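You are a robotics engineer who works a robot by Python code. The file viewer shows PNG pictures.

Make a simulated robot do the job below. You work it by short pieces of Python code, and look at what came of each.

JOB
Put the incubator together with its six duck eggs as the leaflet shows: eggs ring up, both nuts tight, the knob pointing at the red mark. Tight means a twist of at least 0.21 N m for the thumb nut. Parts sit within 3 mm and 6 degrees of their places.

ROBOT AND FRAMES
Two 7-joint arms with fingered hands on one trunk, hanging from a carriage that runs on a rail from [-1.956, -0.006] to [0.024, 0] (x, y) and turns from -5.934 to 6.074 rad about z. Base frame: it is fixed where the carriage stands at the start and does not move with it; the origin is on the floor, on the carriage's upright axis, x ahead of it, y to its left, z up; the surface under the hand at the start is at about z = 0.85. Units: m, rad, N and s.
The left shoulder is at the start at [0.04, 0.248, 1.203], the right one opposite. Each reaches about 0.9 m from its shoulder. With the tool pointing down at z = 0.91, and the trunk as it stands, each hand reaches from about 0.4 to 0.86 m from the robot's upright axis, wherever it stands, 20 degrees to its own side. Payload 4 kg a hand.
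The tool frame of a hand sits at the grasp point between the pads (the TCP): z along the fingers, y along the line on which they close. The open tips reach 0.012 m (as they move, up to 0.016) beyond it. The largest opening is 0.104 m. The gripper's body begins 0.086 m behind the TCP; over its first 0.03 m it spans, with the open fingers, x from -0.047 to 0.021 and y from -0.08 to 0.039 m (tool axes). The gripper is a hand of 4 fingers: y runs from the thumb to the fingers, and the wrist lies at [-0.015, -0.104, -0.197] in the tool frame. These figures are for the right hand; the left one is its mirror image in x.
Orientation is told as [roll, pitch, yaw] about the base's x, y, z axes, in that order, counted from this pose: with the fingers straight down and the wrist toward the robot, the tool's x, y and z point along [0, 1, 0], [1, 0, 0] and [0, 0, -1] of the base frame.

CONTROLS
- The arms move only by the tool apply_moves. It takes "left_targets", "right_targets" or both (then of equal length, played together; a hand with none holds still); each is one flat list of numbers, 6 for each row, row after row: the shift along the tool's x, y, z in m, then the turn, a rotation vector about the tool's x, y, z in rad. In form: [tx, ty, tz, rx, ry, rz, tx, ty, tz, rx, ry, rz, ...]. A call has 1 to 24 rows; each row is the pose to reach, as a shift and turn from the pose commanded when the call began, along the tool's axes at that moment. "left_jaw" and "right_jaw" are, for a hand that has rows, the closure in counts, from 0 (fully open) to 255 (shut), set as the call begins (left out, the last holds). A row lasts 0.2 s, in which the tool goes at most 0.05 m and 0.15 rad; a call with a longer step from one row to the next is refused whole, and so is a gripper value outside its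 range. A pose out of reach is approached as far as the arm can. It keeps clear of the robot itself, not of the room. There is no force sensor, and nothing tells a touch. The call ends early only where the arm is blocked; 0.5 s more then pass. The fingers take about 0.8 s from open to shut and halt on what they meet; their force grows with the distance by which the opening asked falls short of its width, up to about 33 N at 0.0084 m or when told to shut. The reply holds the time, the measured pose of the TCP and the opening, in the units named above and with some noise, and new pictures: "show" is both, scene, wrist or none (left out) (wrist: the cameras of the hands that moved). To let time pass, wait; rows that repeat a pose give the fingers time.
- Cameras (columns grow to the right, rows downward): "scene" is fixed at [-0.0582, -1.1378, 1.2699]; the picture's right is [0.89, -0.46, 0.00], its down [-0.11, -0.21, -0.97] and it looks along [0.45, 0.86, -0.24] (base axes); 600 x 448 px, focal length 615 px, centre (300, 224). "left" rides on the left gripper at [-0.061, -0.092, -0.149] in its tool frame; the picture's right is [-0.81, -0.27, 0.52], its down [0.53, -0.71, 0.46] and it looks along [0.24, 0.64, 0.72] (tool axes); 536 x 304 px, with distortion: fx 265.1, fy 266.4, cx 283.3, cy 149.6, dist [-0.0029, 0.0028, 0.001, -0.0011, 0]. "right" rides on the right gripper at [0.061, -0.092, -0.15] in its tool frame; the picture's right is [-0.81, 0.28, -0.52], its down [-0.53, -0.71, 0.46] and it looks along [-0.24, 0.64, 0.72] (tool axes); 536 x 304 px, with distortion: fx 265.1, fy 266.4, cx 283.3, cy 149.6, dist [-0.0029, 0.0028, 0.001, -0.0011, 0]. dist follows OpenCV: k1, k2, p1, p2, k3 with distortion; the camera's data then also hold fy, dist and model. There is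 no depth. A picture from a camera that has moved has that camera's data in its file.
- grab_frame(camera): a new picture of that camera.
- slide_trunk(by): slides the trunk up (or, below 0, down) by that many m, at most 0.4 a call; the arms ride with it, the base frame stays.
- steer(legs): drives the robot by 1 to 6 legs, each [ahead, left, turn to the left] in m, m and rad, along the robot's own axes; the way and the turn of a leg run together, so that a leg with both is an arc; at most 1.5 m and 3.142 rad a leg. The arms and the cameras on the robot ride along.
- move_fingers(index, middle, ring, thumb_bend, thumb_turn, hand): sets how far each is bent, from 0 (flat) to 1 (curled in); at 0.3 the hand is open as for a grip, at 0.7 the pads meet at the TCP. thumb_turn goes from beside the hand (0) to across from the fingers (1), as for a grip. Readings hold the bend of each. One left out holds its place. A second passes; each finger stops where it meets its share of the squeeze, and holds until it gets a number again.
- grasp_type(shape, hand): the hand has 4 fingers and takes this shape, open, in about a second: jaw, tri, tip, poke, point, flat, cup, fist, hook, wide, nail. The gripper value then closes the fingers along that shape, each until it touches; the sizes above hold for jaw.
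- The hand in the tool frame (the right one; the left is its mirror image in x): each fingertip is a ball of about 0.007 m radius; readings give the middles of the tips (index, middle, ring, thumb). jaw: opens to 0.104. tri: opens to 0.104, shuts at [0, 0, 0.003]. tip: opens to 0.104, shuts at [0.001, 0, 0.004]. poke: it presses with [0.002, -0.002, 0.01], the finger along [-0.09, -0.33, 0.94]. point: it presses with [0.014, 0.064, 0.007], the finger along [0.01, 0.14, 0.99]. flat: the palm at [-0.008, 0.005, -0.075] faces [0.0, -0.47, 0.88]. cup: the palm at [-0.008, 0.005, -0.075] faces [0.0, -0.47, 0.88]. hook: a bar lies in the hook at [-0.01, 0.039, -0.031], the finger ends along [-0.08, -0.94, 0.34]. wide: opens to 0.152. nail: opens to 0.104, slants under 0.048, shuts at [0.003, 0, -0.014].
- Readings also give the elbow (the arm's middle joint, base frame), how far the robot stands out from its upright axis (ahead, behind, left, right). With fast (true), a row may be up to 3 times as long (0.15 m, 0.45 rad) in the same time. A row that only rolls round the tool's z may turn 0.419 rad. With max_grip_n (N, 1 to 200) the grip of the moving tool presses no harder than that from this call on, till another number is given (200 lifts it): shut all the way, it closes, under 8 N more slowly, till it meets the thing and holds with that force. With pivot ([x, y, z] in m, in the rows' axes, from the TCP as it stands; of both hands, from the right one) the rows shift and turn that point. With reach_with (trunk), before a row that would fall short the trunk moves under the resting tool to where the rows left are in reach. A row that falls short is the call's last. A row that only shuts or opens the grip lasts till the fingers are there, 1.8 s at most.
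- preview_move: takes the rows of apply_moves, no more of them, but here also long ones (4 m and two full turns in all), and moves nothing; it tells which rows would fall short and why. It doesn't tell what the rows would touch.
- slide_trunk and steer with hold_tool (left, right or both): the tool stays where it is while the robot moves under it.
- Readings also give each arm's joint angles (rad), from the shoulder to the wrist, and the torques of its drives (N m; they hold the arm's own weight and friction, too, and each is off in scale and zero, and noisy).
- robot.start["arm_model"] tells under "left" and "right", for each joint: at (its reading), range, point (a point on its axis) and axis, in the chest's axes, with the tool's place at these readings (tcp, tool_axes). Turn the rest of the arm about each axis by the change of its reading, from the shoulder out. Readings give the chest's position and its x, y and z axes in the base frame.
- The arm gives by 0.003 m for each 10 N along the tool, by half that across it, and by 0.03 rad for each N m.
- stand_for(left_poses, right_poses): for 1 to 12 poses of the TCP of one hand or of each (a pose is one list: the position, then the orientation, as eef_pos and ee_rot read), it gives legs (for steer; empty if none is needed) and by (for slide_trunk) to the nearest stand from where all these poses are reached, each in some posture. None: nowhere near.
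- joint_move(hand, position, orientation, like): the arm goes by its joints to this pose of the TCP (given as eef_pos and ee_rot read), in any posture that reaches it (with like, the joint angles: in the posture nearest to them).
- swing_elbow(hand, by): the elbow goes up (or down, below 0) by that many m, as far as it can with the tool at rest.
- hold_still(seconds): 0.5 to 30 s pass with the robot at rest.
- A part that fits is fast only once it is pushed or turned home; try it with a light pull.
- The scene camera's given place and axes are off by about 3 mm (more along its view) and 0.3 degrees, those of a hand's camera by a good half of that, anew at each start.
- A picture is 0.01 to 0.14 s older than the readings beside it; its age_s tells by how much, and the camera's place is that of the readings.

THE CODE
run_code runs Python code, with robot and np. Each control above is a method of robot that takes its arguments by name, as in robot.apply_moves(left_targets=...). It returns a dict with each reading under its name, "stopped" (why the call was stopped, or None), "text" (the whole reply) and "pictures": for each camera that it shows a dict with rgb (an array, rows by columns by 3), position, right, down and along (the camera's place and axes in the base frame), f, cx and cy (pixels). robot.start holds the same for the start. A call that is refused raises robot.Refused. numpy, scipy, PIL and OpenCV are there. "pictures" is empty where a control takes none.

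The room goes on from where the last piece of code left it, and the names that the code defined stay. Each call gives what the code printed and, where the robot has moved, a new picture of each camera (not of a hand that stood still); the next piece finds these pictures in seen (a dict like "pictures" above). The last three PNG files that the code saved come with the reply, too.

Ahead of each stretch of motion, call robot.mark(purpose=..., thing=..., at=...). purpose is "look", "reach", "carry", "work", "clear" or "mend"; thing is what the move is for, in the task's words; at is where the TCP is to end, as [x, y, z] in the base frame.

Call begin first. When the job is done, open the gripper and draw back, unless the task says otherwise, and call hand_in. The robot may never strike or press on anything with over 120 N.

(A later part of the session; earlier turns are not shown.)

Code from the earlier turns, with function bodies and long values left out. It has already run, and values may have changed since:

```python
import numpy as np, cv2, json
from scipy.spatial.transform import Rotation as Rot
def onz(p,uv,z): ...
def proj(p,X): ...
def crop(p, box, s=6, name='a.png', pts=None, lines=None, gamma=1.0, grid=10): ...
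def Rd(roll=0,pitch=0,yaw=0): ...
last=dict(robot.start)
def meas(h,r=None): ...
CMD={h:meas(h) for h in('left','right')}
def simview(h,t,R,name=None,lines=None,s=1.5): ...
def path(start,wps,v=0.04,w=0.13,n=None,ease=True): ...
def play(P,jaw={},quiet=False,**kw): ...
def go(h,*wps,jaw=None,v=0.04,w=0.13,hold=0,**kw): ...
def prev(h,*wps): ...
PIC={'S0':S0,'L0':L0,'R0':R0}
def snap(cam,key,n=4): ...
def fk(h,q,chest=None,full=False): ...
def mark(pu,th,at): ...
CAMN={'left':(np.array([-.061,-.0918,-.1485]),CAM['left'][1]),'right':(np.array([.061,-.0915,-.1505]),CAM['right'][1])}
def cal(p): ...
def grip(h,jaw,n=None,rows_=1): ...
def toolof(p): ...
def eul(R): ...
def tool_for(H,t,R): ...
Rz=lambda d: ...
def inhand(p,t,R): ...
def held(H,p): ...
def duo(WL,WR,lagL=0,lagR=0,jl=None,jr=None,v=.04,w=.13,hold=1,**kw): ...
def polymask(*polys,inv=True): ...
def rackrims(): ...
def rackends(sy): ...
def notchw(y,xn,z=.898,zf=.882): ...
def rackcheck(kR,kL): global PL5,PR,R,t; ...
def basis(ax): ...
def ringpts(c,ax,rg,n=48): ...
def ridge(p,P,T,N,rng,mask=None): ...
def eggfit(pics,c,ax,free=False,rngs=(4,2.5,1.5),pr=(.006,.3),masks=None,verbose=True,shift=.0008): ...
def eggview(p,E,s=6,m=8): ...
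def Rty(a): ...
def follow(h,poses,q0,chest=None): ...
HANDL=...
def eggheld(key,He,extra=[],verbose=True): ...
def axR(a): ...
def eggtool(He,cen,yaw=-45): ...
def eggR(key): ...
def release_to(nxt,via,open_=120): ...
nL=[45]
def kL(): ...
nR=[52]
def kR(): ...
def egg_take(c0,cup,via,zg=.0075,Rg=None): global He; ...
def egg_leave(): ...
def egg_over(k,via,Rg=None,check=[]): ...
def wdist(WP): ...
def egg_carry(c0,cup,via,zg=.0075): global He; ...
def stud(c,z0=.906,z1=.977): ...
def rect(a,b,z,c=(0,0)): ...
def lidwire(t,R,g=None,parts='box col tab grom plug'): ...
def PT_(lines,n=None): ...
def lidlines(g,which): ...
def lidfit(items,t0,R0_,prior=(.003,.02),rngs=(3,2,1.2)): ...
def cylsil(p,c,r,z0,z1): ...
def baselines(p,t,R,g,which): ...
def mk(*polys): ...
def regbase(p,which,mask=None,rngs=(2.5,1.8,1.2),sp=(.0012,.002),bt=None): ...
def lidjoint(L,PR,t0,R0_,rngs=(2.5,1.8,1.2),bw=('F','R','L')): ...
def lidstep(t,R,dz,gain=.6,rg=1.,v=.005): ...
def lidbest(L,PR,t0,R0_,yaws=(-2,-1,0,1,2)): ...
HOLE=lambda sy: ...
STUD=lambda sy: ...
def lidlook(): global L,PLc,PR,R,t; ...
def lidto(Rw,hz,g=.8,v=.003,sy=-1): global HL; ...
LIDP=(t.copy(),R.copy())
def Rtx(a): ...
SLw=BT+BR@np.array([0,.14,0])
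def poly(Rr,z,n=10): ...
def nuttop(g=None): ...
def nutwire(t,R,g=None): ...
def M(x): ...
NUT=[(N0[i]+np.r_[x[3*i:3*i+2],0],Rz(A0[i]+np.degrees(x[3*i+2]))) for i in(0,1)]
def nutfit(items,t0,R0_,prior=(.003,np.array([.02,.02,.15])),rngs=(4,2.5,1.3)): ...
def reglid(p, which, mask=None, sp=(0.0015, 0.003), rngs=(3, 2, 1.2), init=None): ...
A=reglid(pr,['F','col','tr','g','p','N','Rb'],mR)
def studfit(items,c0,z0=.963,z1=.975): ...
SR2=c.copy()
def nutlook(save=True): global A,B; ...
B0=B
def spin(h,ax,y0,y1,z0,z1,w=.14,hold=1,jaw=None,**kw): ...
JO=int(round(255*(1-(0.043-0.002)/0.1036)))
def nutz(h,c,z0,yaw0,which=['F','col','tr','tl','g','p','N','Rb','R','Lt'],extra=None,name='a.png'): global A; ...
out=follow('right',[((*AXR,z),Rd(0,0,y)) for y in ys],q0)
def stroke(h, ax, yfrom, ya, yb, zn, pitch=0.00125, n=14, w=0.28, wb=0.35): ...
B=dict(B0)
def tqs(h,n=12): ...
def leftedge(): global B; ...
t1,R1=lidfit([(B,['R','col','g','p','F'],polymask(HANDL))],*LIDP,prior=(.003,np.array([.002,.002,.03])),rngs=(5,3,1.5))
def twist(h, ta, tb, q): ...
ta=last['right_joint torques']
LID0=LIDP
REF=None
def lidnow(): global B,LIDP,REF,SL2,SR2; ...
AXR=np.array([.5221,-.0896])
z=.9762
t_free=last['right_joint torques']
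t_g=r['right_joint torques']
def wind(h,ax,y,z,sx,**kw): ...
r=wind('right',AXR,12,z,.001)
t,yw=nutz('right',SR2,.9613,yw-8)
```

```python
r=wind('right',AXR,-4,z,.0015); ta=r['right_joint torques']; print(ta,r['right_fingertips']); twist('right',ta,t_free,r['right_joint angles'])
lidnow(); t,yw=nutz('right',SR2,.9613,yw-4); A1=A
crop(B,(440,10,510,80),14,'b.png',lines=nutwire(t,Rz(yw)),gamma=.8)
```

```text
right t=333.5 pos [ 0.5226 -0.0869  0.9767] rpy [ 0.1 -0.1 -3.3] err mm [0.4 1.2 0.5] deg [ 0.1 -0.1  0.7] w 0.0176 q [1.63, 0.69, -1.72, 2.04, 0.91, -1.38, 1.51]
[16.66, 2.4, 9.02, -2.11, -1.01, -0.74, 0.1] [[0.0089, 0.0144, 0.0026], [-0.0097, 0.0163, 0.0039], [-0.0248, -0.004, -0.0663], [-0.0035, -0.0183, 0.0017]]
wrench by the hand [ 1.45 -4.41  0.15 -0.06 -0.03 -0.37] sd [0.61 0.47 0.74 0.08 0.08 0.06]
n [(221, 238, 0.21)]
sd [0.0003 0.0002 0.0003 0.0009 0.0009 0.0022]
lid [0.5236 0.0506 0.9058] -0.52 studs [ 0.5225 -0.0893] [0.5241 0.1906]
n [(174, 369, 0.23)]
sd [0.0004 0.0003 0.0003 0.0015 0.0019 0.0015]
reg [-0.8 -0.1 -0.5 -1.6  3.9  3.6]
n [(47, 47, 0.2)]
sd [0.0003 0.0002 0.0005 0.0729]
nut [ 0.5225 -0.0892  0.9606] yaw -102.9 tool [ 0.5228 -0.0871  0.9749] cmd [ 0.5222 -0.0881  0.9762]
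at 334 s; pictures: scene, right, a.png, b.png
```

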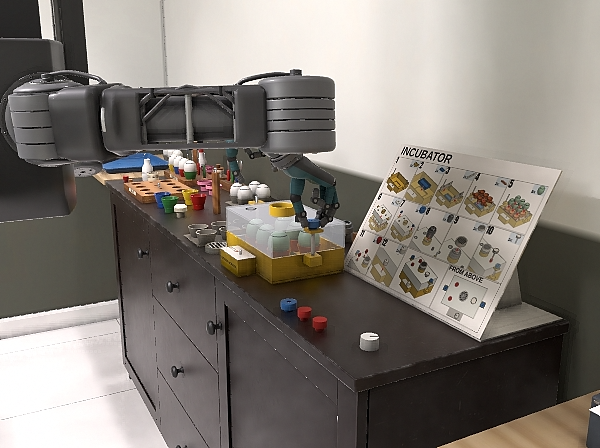

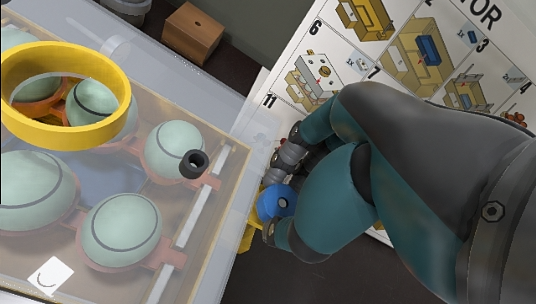

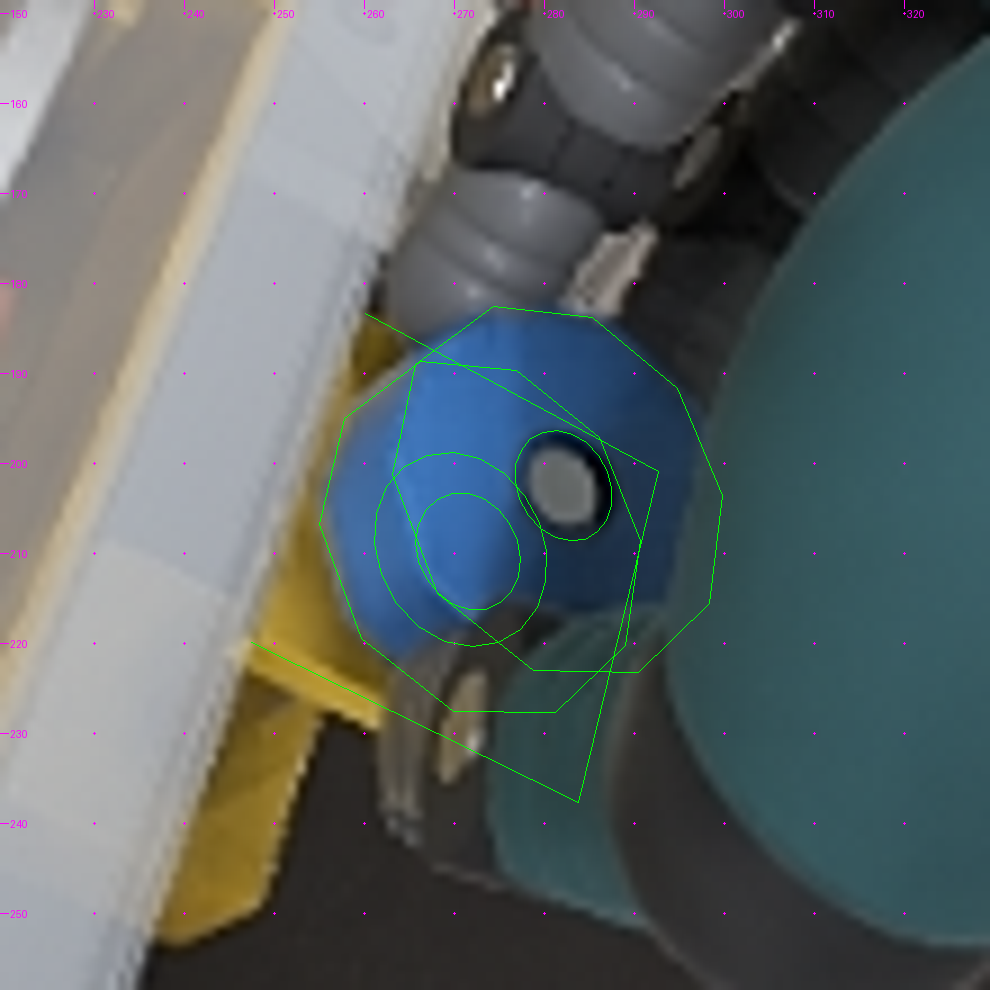

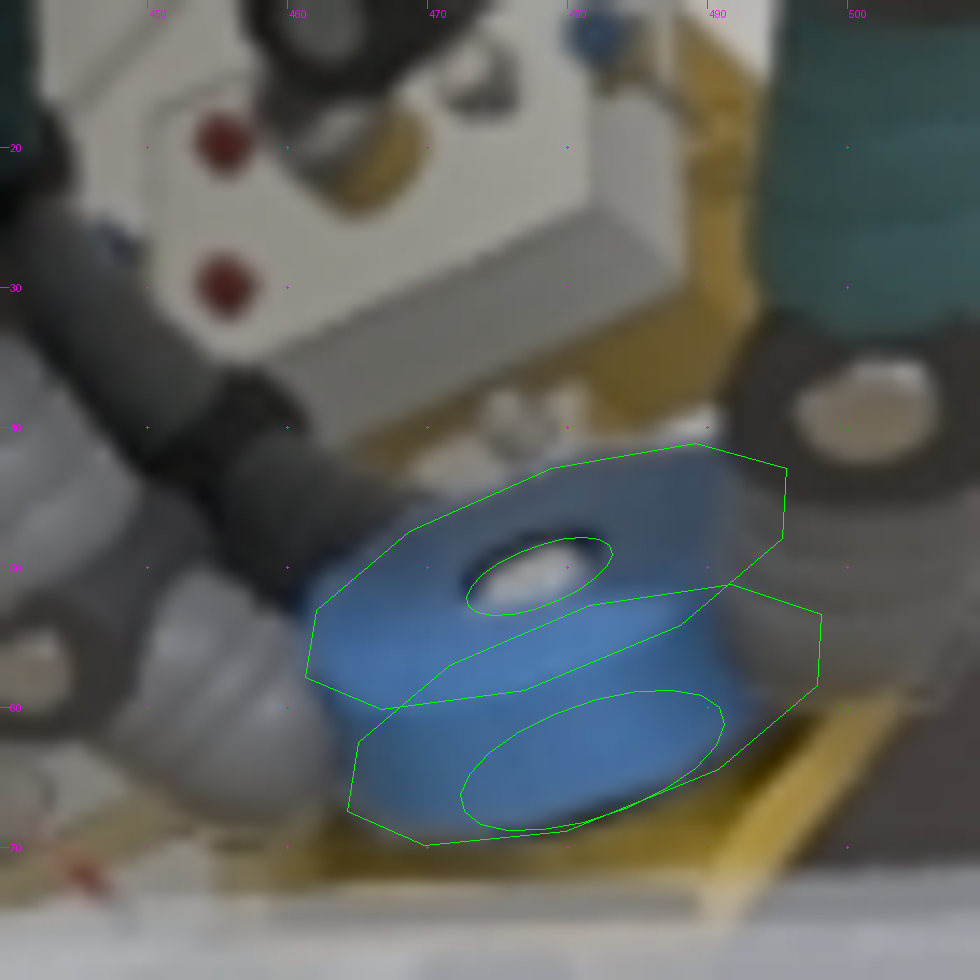

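```python
mark('clear','thumb nut',(0.53,-0.37,1.02))
r=play({'right':[CMD['right']]*2},{'right':JO})
twist('right',ta,r['right_joint torques'],r['right_joint angles'])
lidnow(); t,yw=nutz('right',SR2,.961,yw); NUTR=(t,yw)
RN2=Rd(0,0,-22.4); n2=NUT[1][0]
WL=[((0.49,0.03,1.03),Rd(0,0,-30)@Rtx(-8)),((0.43,-0.15,1.0),Rd(0,0,-26)),((n2[0],n2[1],0.93),RN2),((n2[0],n2[1],0.895),RN2)]
def armpath(h,W,n=None):
    P_=path(CMD[h],W); out=follow(h,P_,last[h+'_joint angles']); res=[]
    for (p,R),(q,e,a) in zip(P_,out):
        T,Q,pts,_=fk(h,q,full=True); res.append((p,pts[3],pts[5],q,e))
    return res
for p,e_,w_,q,e in armpath('left',WL)[::2]: print(p.round(3),e_.round(3),w_.round(3),q.round(2),round(e*1000,1))
WR=[((*AXR,1.01),Rd(0,0,-2)),((0.53,-0.25,1.03),Rd(0,0,10)),((0.53,-0.37,1.02),Rd(0,0,20))]
for p,e_,w_,q,e in armpath('right',WR)[::2]: print(p.round(3),e_.round(3),w_.round(3),q.round(2),round(e*1000,1))
prev('right',*WR)
```

```text
right t=334.7 pos [ 0.5223 -0.0881  0.9777] rpy [ 0.1  0.1 -4. ] err mm [0.1 0.  1.5] deg [0.1 0.1 0. ] w 0.0427 q [1.63, 0.69, -1.72, 2.04, 0.92, -1.39, 1.52]
wrench by the hand [ 1.3  -3.34 -0.42 -0.01  0.02 -0.32] sd [0.61 0.47 0.74 0.08 0.08 0.06]
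n [(227, 238, 0.23)]
sd [0.0003 0.0002 0.0003 0.0009 0.0009 0.0022]
lid [0.5234 0.0512 0.9058] -0.55 studs [ 0.5222 -0.0887] [0.5241 0.1913]
n [(168, 371, 0.22)]
sd [0.0004 0.0003 0.0003 0.0016 0.002  0.0014]
reg [-0.5  0.2 -0.9 -2.1  4.3  2.4]
n [(47, 48, 0.3)]
sd [0.0003 0.0002 0.0005 0.0658]
nut [ 0.5223 -0.0885  0.9609] yaw -106.1 tool [ 0.5229 -0.0882  0.9747] cmd [ 0.5222 -0.0881  0.9762]
[0.507 0.137 1.039] [0.192 0.496 1.054] [0.372 0.226 1.193] [ 0.68  0.92 -0.63  2.3   0.78 -1.17  0.57] 0.0
[0.495 0.063 1.033] [0.256 0.431 1.04 ] [0.38  0.146 1.206] [ 0.84  0.66 -0.8   2.23  0.71 -1.42  0.63] 0.0
[ 0.477 -0.008  1.024] [0.296 0.364 1.036] [0.375 0.066 1.208] [ 0.93  0.44 -0.94  2.13  0.64 -1.58  0.73] 0.0
[ 0.454 -0.078  1.012] [0.316 0.297 1.035] [ 0.359 -0.011  1.203] [ 0.98  0.23 -1.05  2.03  0.55 -1.68  0.84] 0.0
[ 0.431 -0.147  1.   ] [0.322 0.227 1.04 ] [ 0.343 -0.088  1.197] [ 1.01  0.02 -1.14  1.87  0.5  -1.73  0.94] 0.0
[ 0.414 -0.194  0.946] [0.307 0.193 1.024] [ 0.324 -0.139  1.143] [ 0.95 -0.08 -1.26  1.74  0.38 -1.67  1.04] 0.0
[ 0.409 -0.206  0.895] [0.295 0.189 1.008] [ 0.318 -0.153  1.092] [ 0.9  -0.09 -1.34  1.67  0.31 -1.59  1.09] 0.0
[ 0.522 -0.089  0.996] [ 0.308 -0.433  1.223] [ 0.417 -0.099  1.193] [ 1.66  0.7  -1.69  2.05  0.96 -1.39  1.48] 0.0
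[ 0.525 -0.154  1.018] [ 0.26  -0.488  1.227] [ 0.422 -0.174  1.215] [ 1.7   0.92 -1.67  2.11  1.03 -1.28  1.24] 0.0
[ 0.529 -0.232  1.028] [ 0.2   -0.532  1.222] [ 0.428 -0.263  1.225] [ 1.71  1.15 -1.66  2.11  1.14 -1.14  0.91] 0.0
[ 0.53  -0.311  1.025] [ 0.145 -0.557  1.213] [ 0.433 -0.353  1.222] [ 1.7   1.33 -1.66  2.04  1.31 -1.02  0.53] 0.0
[ 0.53 -0.37  1.02] [ 0.116 -0.565  1.208] [ 0.437 -0.42   1.217] [ 1.69  1.43 -1.65  1.94  1.48 -0.96  0.2 ] 0.0
every row is in reach
right fingertips at the last pose, as now bent (base frame): [[0.553, -0.352, 1.016], [0.559, -0.369, 1.016], [0.532, -0.396, 1.076], [0.502, -0.38, 1.018]]
at 335 s; pictures: scene, right, a.png
```

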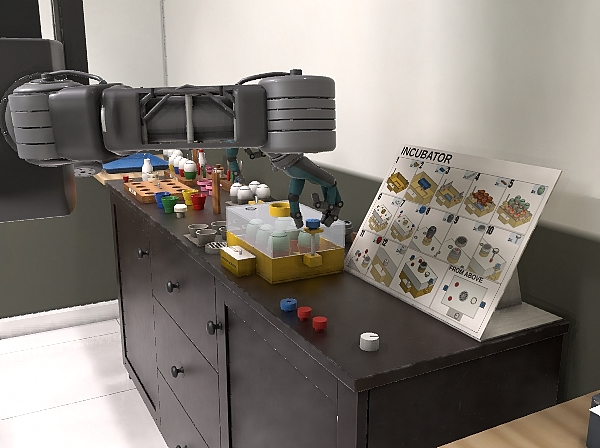

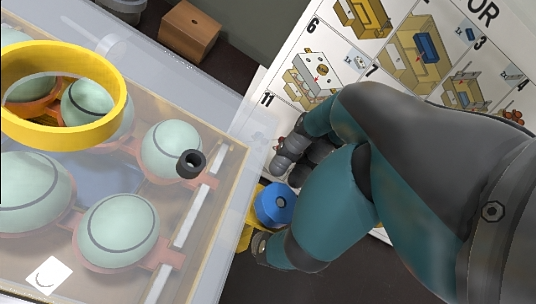

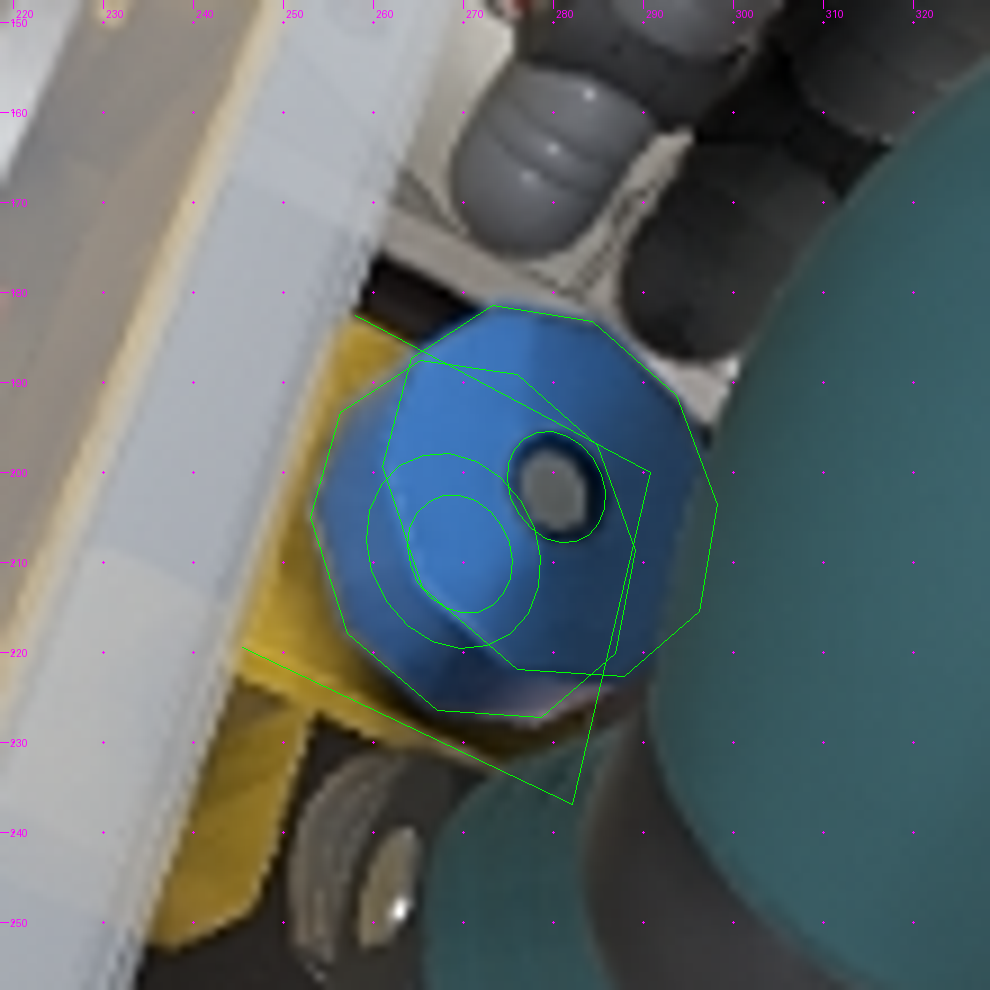

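```python
mark('reach','thumb nut',(n2[0],n2[1],0.8655))
WR=[((*AXR,1.01),Rd(0,0,-2)),((0.53,-0.22,1.03),Rd(0,0,10)),((0.52,-0.37,1.01),Rd(0,0,20))]
duo(WL,WR,lagL=3,jl=171,v=.04,hold=2)
pl=snap('left',kL()); pr=snap('right',kR()); p=cal(pl)
mirror=lambda Q:[(2*283.3-u,v) for u,v in Q]
crop(p,(0,0,536,304),3,'a.png',lines=nutwire(*NUT[1])+lidwire(*LIDP),grid=50)
crop(cal(pr),(0,0,536,304),3,'b.png',grid=50)
```

```text
left t=338.4 pos [ 0.4058 -0.2038  0.8947] rpy [  0.1   0.2 -22.4] err mm [-3.   2.6 -0.3] deg [ 0.1  0.1 -0. ] w 0.0345 q [1.1, -0.05, -1.5, 1.68, 0.5, -1.51, 1.27]
right t=338.4 pos [ 0.5195 -0.3713  1.0105] rpy [ 0.2 -0.1 19.7] err mm [-0.5 -1.3  0.5] deg [ 0.2  0.  -0.3] w 0.0427 q [1.64, 1.46, -1.63, 1.98, 1.46, -0.94, 0.21]
at 338 s; pictures: scene, right, left, a.png, b.png
```

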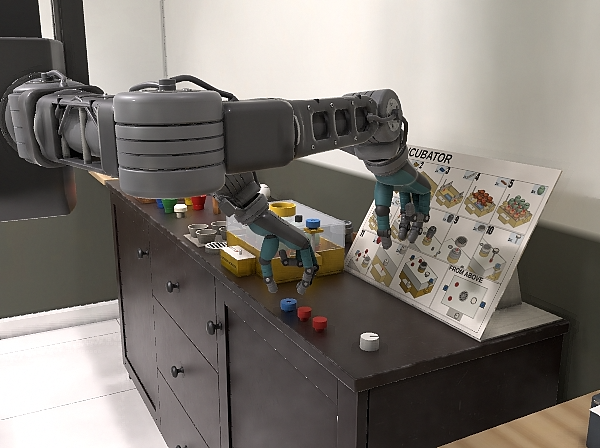

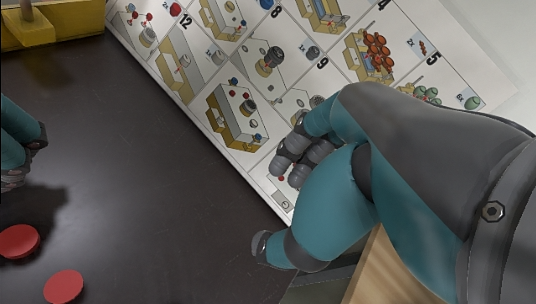

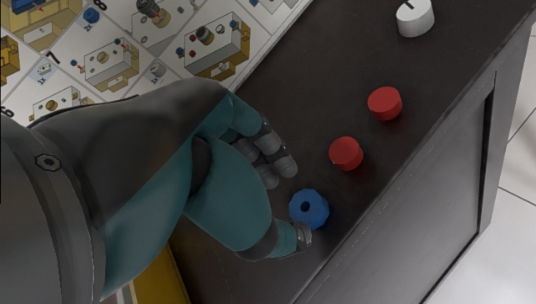

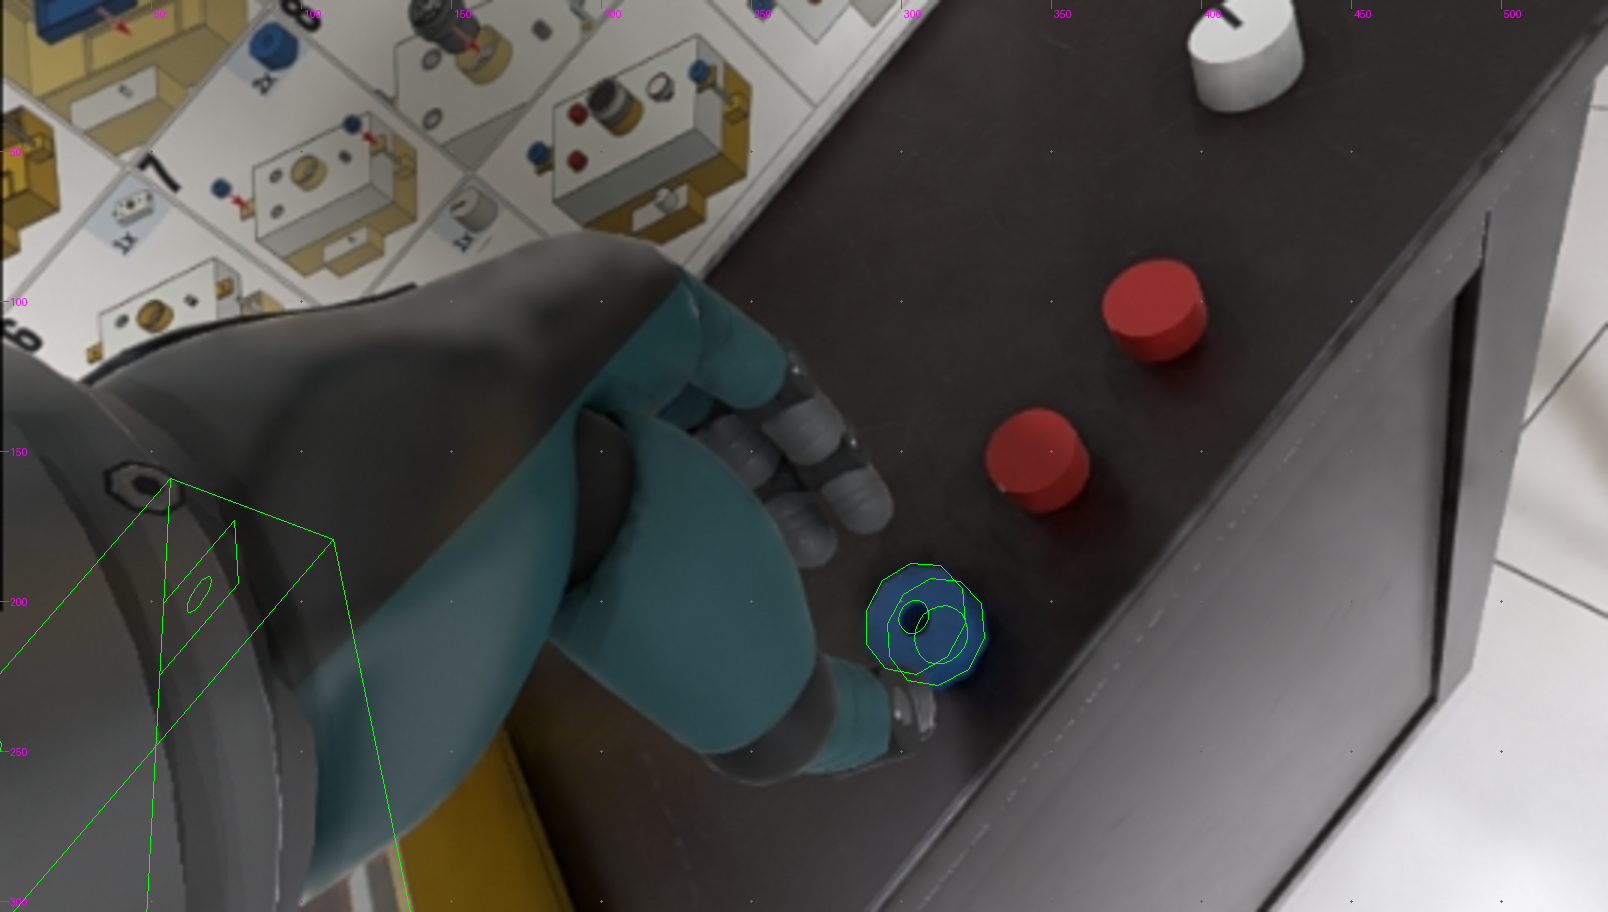

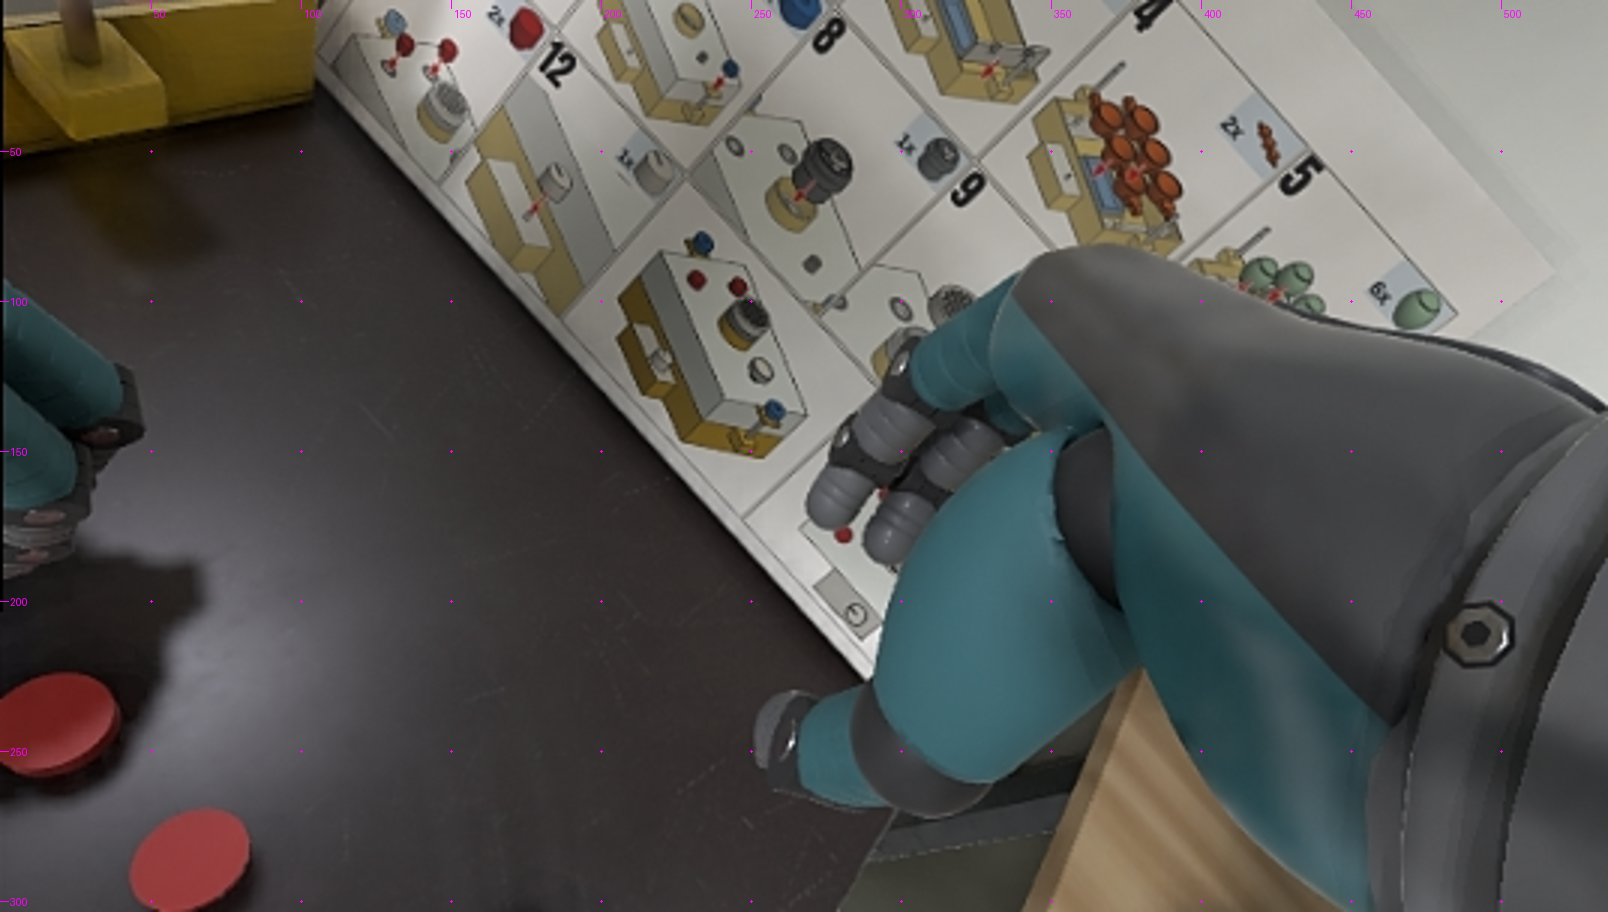

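```python
PLn=pl; PRn=pr; print(nL,nR)
t,R=nutfit([(p,polymask([(280,222),(315,222),(315,260),(280,260)]))],*NUT[1],prior=(.003,np.array([.002,.002,.1])))
tt,RT=toolof(p); d=t+R@np.array([0,0,.016]); c=onz(p,proj(p,d[None])[0],.866)
print(t,eul(R),'nut',c,'tool',tt,eul(RT),'cmd',CMD['left'][0],'rel',(c-tt)*1000)
print(last['left_fingertips'])
```

```text
[102] [99]
n [(59, 63, 0.19)]
sd [0.0009 0.0002 0.0013 0.002  0.002  0.0494]
[ 0.4071 -0.2063  0.8514] [-0.  -0.  31.5] nut [ 0.408  -0.2062  0.866 ] tool [ 0.4044 -0.2031  0.8932] [-179.6   -0.1   67.7] cmd [ 0.4088 -0.2064  0.895 ] rel [  3.5325  -3.0767 -27.1687]
[[-0.0095, 0.024, 0.0033], [0.0094, 0.0236, 0.0042], [0.0248, -0.0069, -0.0546], [0.0, -0.0253, 0.0026]]
at 338 s; pictures: none, as the robot has not moved
```

```python
go('left',((0.4108,-0.2082,0.881),RN2),v=.01,hold=2)
pl=snap('left',kL()); p=cal(pl)
t,R=nutfit([(p,polymask([(275,215),(315,215),(315,260),(275,260)]))],*NUT[1],prior=(.003,np.array([.002,.002,.1])))
tt,RT=toolof(p); d=t+R@np.array([0,0,.016]); c=onz(p,proj(p,d[None])[0],.866)
print(t,eul(R),'nut',c,'tool',tt,eul(RT),'cmd',CMD['left'][0],'rel',(c-tt)*1000)
print(last['text'][:300])
```

```text
left t=339.5 pos [ 0.4087 -0.2065  0.8811] rpy [  0.    0.2 -22.5] err mm [-2.1  1.7  0.1] deg [ 0.1  0.2 -0.1] w 0.0345 q [1.09, -0.06, -1.52, 1.65, 0.48, -1.48, 1.27]
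n [(51, 53, 0.26)]
sd [0.0011 0.0003 0.0015 0.002  0.002  0.0551]
[ 0.4072 -0.2053  0.8517] [ 0.  -0.  31.1] nut [ 0.4084 -0.2051  0.866 ] tool [ 0.4074 -0.2055  0.8801] [-179.7    0.    67.6] cmd [ 0.4108 -0.2082  0.881 ] rel [  0.9967   0.4462 -14.1262]
time: 339.5
left_eef_pos: [0.4087, -0.2065, 0.8811]
left_ee_rot: [0.0, 0.004, -0.392]
left_width: 0.0345
left_shape: tri
left_bend: [0.56, 0.57, 0.95, 0.57, 1.0]
left_fingertips: [[-0.0095, 0.024, 0.0033], [0.0094, 0.0236, 0.0042], [0.0248, -0.0069, -0.0546], [0.0, -0.0253, 0.0026]]
left_joint angle
at 339 s; pictures: scene, left
```

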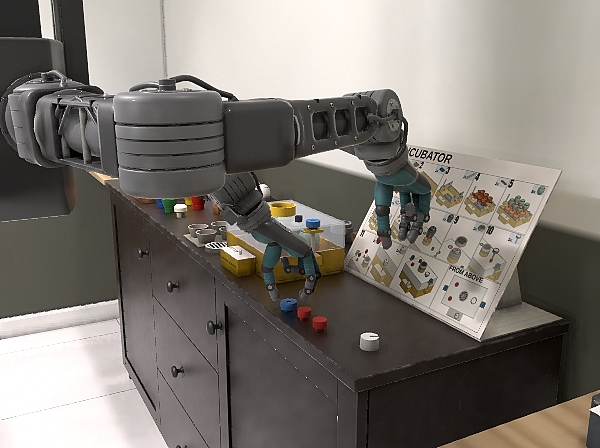

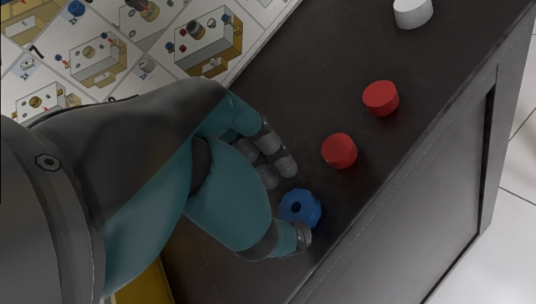

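```python
go('left',((0.4113,-0.2076,0.8652),RN2),v=.01,hold=1)
grip('left',255,12)
pl=snap('left',kL()); p=cal(pl)
mNL=polymask([(274,214),(310,214),(310,260),(240,260),(240,190),(271,190)])
t,R=nutfit([(p,mNL)],*NUT[1],prior=(.002,np.array([.01,.01,.1])))
print(t,eul(R),toolof(p)[0])
crop(p,(220,130,360,280),7,'a.png',lines=nutwire(t,R))
```

```text
left t=340.3 pos [ 0.4115 -0.2073  0.865 ] rpy [  0.    0.3 -22.5] err mm [ 0.2  0.3 -0.2] deg [ 0.1  0.3 -0.1] w 0.0345 q [1.07, -0.06, -1.54, 1.62, 0.46, -1.46, 1.27]
left t=341.6 pos [ 0.4115 -0.2073  0.8652] rpy [  0.    0.2 -22.5] err mm [0.2 0.3 0. ] deg [ 0.1  0.2 -0.1] w 0.0228 q [1.07, -0.06, -1.54, 1.62, 0.46, -1.46, 1.27]
tips [[-0.0086, 0.0167, 0.0044], [0.0091, 0.0186, 0.0027], [0.0257, -0.0069, -0.0594], [-0.0004, -0.0196, 0.0027]] [0.61, 0.62, 0.98, 0.6, 1.0]
n [(41, 48, 0.31)]
sd [0.001  0.0003 0.0013 0.0098 0.0094 0.0611]
[ 0.4115 -0.2069  0.8521] [ 0.1  0.  33. ] [ 0.4101 -0.2064  0.8651]
at 342 s; pictures: scene, left, a.png
```

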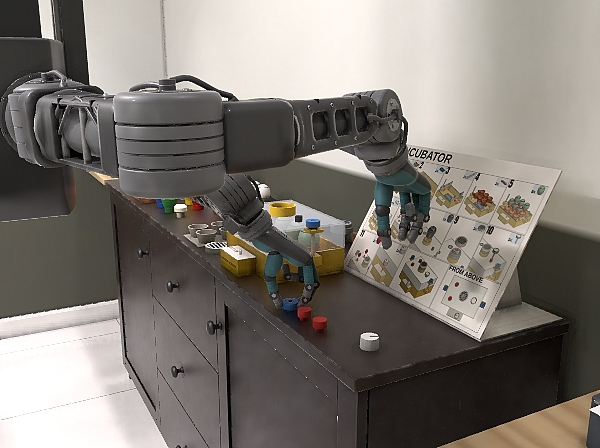

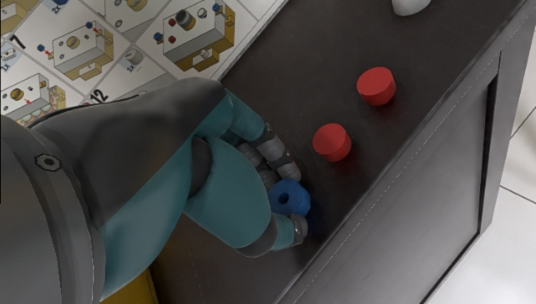

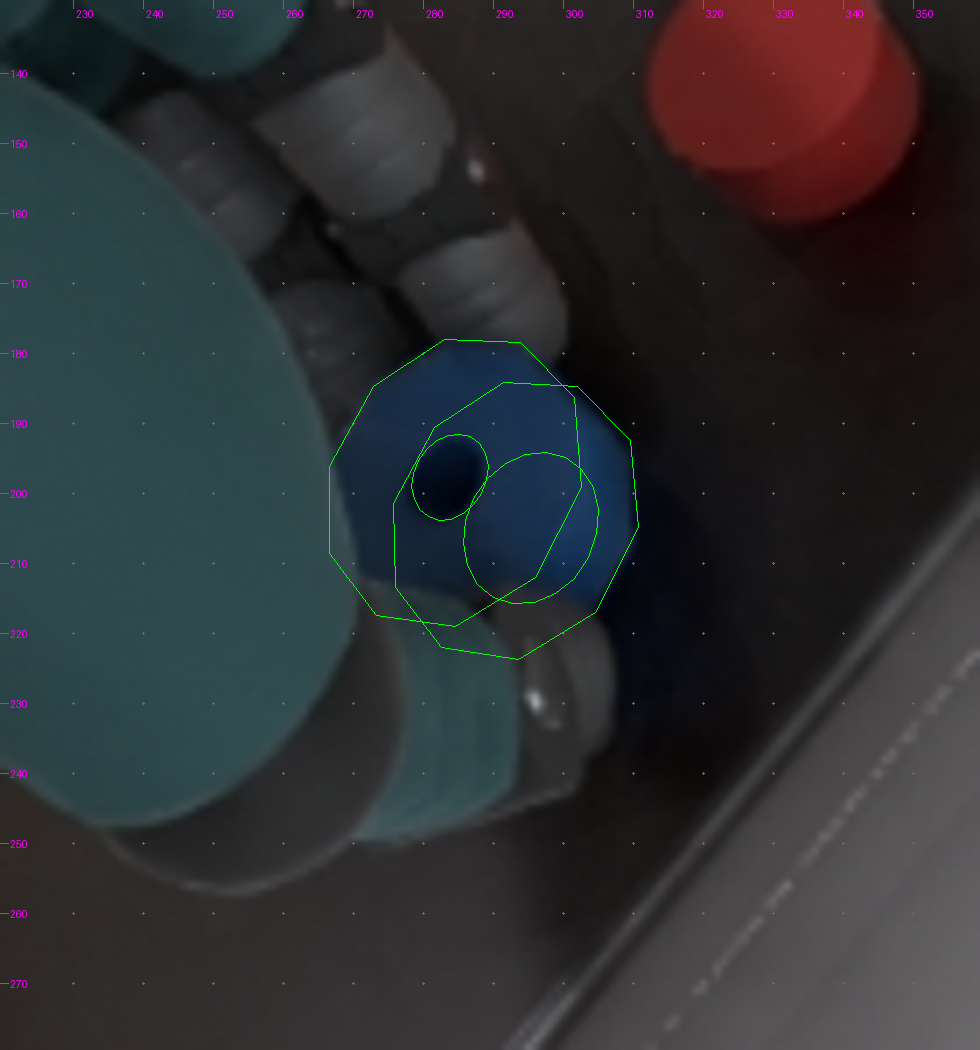

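```python
HN=inhand(p,t,R); print(HN[0],eul(HN[1]))
RP=Rd(0,0,-35)
tp,_=tool_for(HN,(*SL2,0.9845),RP@HN[1]); print(tp)
RRo=Rd(0,0,32)@Rtx(-22); tRo=np.array([0.50,-0.125,1.035])
L=lidwire(*LIDP)+stud(SL2)+nutwire(np.r_[SL2,.98],np.eye(3))
im=simview('right',tRo,RRo,'a.png',lines=L+[[(u,v,.85) for u,v in [(.70,.11),(.76,.11),(.76,.17),(.70,.17),(.70,.11)]]],s=2.5)
WL=[((0.414,-0.203,0.90),RN2),((0.445,-0.14,1.005),Rd(0,0,-26)),((0.50,0.05,1.018),Rd(0,0,-31)),((0.52,0.17,1.008),Rd(0,0,-34)),(tp,RP)]
prev('left',*WL)
prev('left',*(WL+[((*SL2,.98),Rd(0,0,y)) for y in (-35,-80,-120,-150,-171,-120,-60,0,45,60)]))
prev('right',(tRo,RRo))
out=follow('left',[((*SL2,.98),Rd(0,0,y)) for y in range(-35,-190,-17)],armpath('left',WL)[-1][3])
for q,e,a in out: print(q.round(2),round(e*1e3,1))
out=follow('left',[((*SL2,.98),Rd(0,0,y)) for y in range(-35,90,16)],armpath('left',WL)[-1][3])
for q,e,a in out: print(q.round(2),round(e*1e3,1))
```

```text
[0.0001 0.0015 0.013 ] [179.9   0.2  34.6]
[0.5228 0.1921 0.9975]
Traceback (most recent call last):
  File "code180", line 6, in <module>
    im=simview('right',tRo,RRo,'a.png',lines=L+[[(u,v,.85) for u,v in [(.70,.11),(.76,.11),(.76,.17),(.70,.17),(.70,.11)]]],s=2.5)
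  File "code5", line 25, in simview
    p=simcam(h,t,R); return crop(p,(0,0,536,304),s,name,lines=lines or WIRE,grid=0)
  File "code5", line 18, in simcam
    p=dict(L0 if h=='left' else R0); c,M=CAM[h]; p['position']=np.array(t)+R@c; A=M@R.T; p['right'],p['down'],p['along']=A; return p
ValueError: dictionary update sequence element #0 has length 3; 2 is required
at 342 s; pictures: none, as the robot has not moved
```

```python
def simcam(h,t,R):
    p=dict(PLn if h=='left' else PRn); c,M=CAMN[h]; p['position']=np.array(t)+R@c; A_=M@R.T; p['right'],p['down'],p['along']=A_; return p
im=simview('right',tRo,RRo,'a.png',lines=L+[[(u,v,.85) for u,v in [(.70,.11),(.76,.11),(.76,.17),(.70,.17),(.70,.11)]]],s=2.5)
WL=[((0.414,-0.203,0.90),RN2),((0.445,-0.14,1.005),Rd(0,0,-26)),((0.50,0.05,1.018),Rd(0,0,-31)),((0.52,0.17,1.008),Rd(0,0,-34)),(tp,RP)]
prev('left',*WL)
prev('left',*(WL+[((*SL2,.98),Rd(0,0,y)) for y in (-35,-80,-120,-150,-171,-120,-60,0,45,60)]))
prev('right',(tRo,RRo))
out=follow('left',[((*SL2,.98),Rd(0,0,y)) for y in range(-35,-190,-17)],armpath('left',WL)[-1][3])
for q,e,a in out: print(q.round(2),round(e*1e3,1))
out=follow('left',[((*SL2,.98),Rd(0,0,y)) for y in range(-35,90,16)],armpath('left',WL)[-1][3])
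for q,e,a in out: print(q.round(2),round(e*1e3,1))
```

```text
every row is in reach
left fingertips at the last pose, as now bent (base frame): [[0.531, 0.175, 0.993], [0.542, 0.189, 0.995], [0.531, 0.217, 1.058], [0.506, 0.204, 0.996]]
every row is in reach
left fingertips at the last pose, as now bent (base frame): [[0.54, 0.202, 0.975], [0.525, 0.212, 0.977], [0.499, 0.198, 1.04], [0.514, 0.174, 0.978]]
every row is in reach
right fingertips at the last pose, as now bent (base frame): [[0.518, -0.103, 1.042], [0.528, -0.118, 1.042], [0.49, -0.161, 1.085], [0.478, -0.139, 1.023]]
[ 1.02  1.05 -1.01  2.04  1.17 -1.13  0.31] 0.0
[ 1.01  1.03 -0.98  1.94  1.41 -1.12 -0.11] 0.0
[ 1.01  0.97 -0.95  1.82  1.61 -1.21 -0.5 ] 0.0
[ 1.04  0.89 -0.94  1.69  1.74 -1.36 -0.83] 0.0
[ 1.08  0.8  -0.95  1.56  1.82 -1.54 -1.12] 0.0
[ 1.13  0.71 -0.98  1.44  1.85 -1.72 -1.38] 0.0
[ 1.19  0.62 -1.02  1.33  1.85 -1.89 -1.63] 0.0
[ 1.29  0.57 -1.18  1.25  1.88 -1.99 -1.9 ] 0.0
[ 1.49  0.53 -1.51  1.2   2.   -1.99 -2.21] 0.0
[ 1.63  0.47 -1.75  1.21  2.04 -1.99 -2.5 ] 0.0
[ 1.02  1.05 -1.01  2.04  1.17 -1.13  0.31] 0.0
[ 1.01  1.02 -1.02  2.1   0.96 -1.25  0.68] 0.0
[ 1.02  0.96 -1.03  2.13  0.8  -1.43  0.99] 0.0
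[ 1.03  0.87 -1.05  2.12  0.69 -1.64  1.25] 0.0
[ 1.04  0.77 -1.07  2.08  0.62 -1.85  1.49] 0.0
[ 1.17  0.72 -1.2   2.    0.69 -1.99  1.78] 0.0
[ 1.46  0.68 -1.52  1.9   0.97 -1.99  2.17] 0.0
[ 1.62  0.6  -1.7   1.79  1.2  -1.99  2.47] 0.0
at 342 s; pictures: scene, a.png
```

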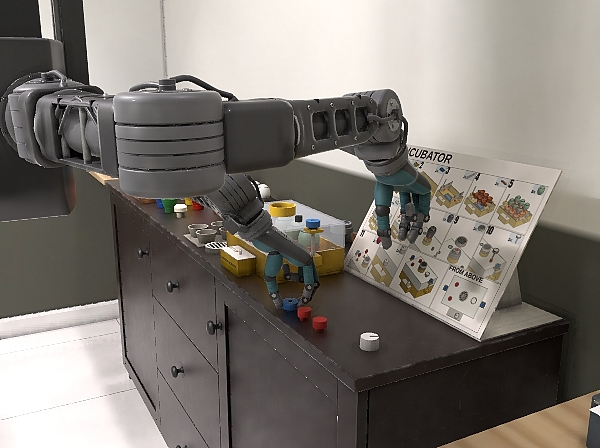

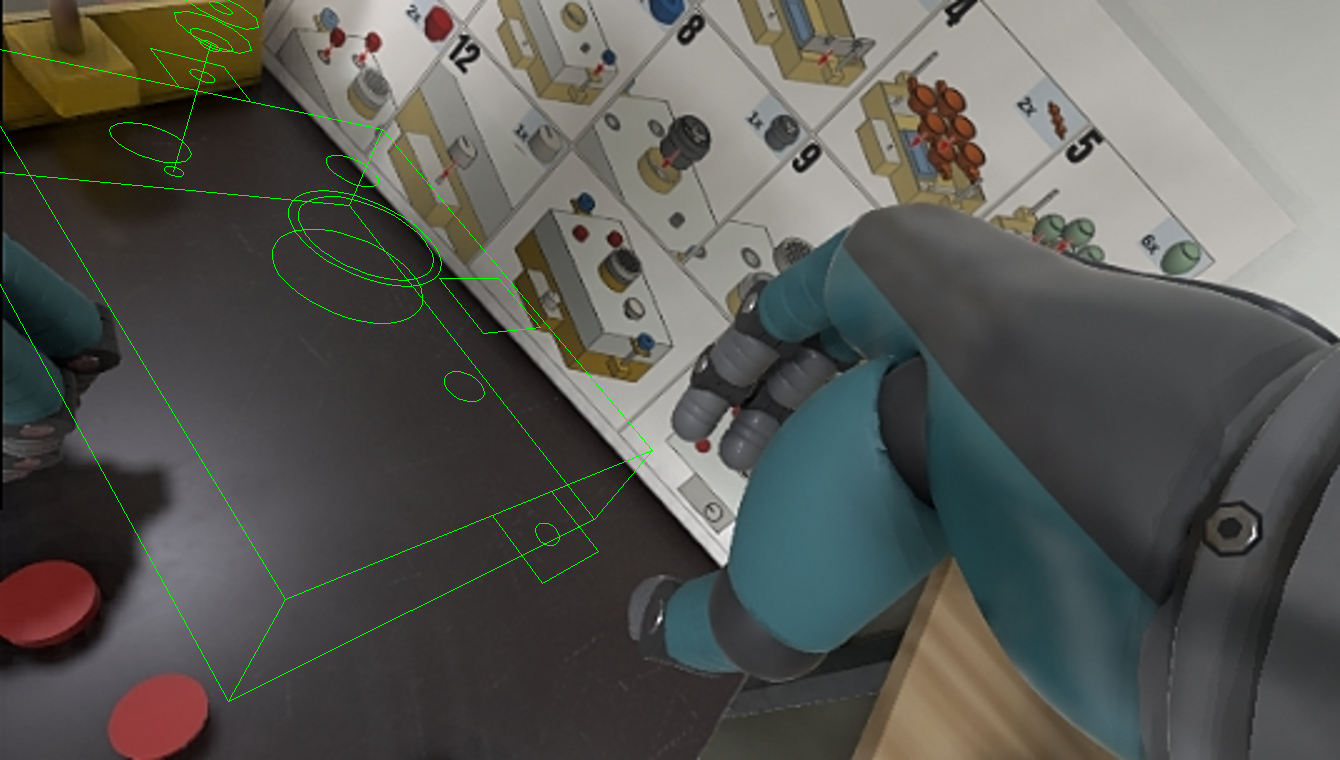

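```python
RRo=Rd(0,0,38)@Rtx(-28); tRo=np.array([0.52,-0.11,1.04])
q=simcam('right',tRo,RRo); print(proj(q,np.array([[*SL2,.995],[.5234,.051,.98],[.5234,.051,1.04],[.734,.14,.895],[.662,.098,.87]])), tRo+RRo@np.array([-.015,-.104,-.197]))
r=prev('right',(tRo,RRo))
if 'every row is in reach' in r['text']:
    mark('carry','thumb nut',(tp[0],tp[1],0.984))
    duo(WL,[(tRo,RRo)],lagR=9,v=.032,hold=3)
    pl=snap('left',kL()); pr=snap('right',kR()); p=cal(pl)
    t,R=held(HN,p); print(t,eul(R))
    crop(p,(0,0,536,304),3,'a.png',lines=nutwire(t,R)+lidwire(*LIDP),grid=50)
    crop(cal(pr),(0,0,536,304),3,'b.png',lines=nutwire(t,R)+lidwire(*LIDP),grid=50)
```

```text
[[ 96.4334  34.577 ]
 [143.7543 120.4372]
 [170.3703  70.0071]
 [209.8094 135.6215]
 [183.8368 161.809 ]] [ 0.384  -0.2353  1.1651]
every row is in reach
right fingertips at the last pose, as now bent (base frame): [[0.535, -0.087, 1.05], [0.546, -0.101, 1.05], [0.51, -0.15, 1.086], [0.5, -0.125, 1.025]]
left t=346.2 pos [0.5224 0.1932 0.9967] rpy [  0.1  -0.1 -35. ] err mm [-0.4  1.1 -0.8] deg [ 0.1 -0.1  0. ] w 0.0224 q [1.1, 1.06, -1.05, 2.05, 1.22, -1.14, 0.32]
right t=346.2 pos [ 0.5198 -0.111   1.0383] rpy [  0.1 -28.1  38.1] err mm [-0.2 -1.  -1.7] deg [ 0.1 -0.   0.1] w 0.0427 q [1.52, 1.17, -1.64, 2.26, 0.68, -0.55, 0.92]
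[0.5207 0.1932 0.9824] [-0.1 -0.1 20.5]
at 346 s; pictures: scene, right, left, a.png, b.png
```

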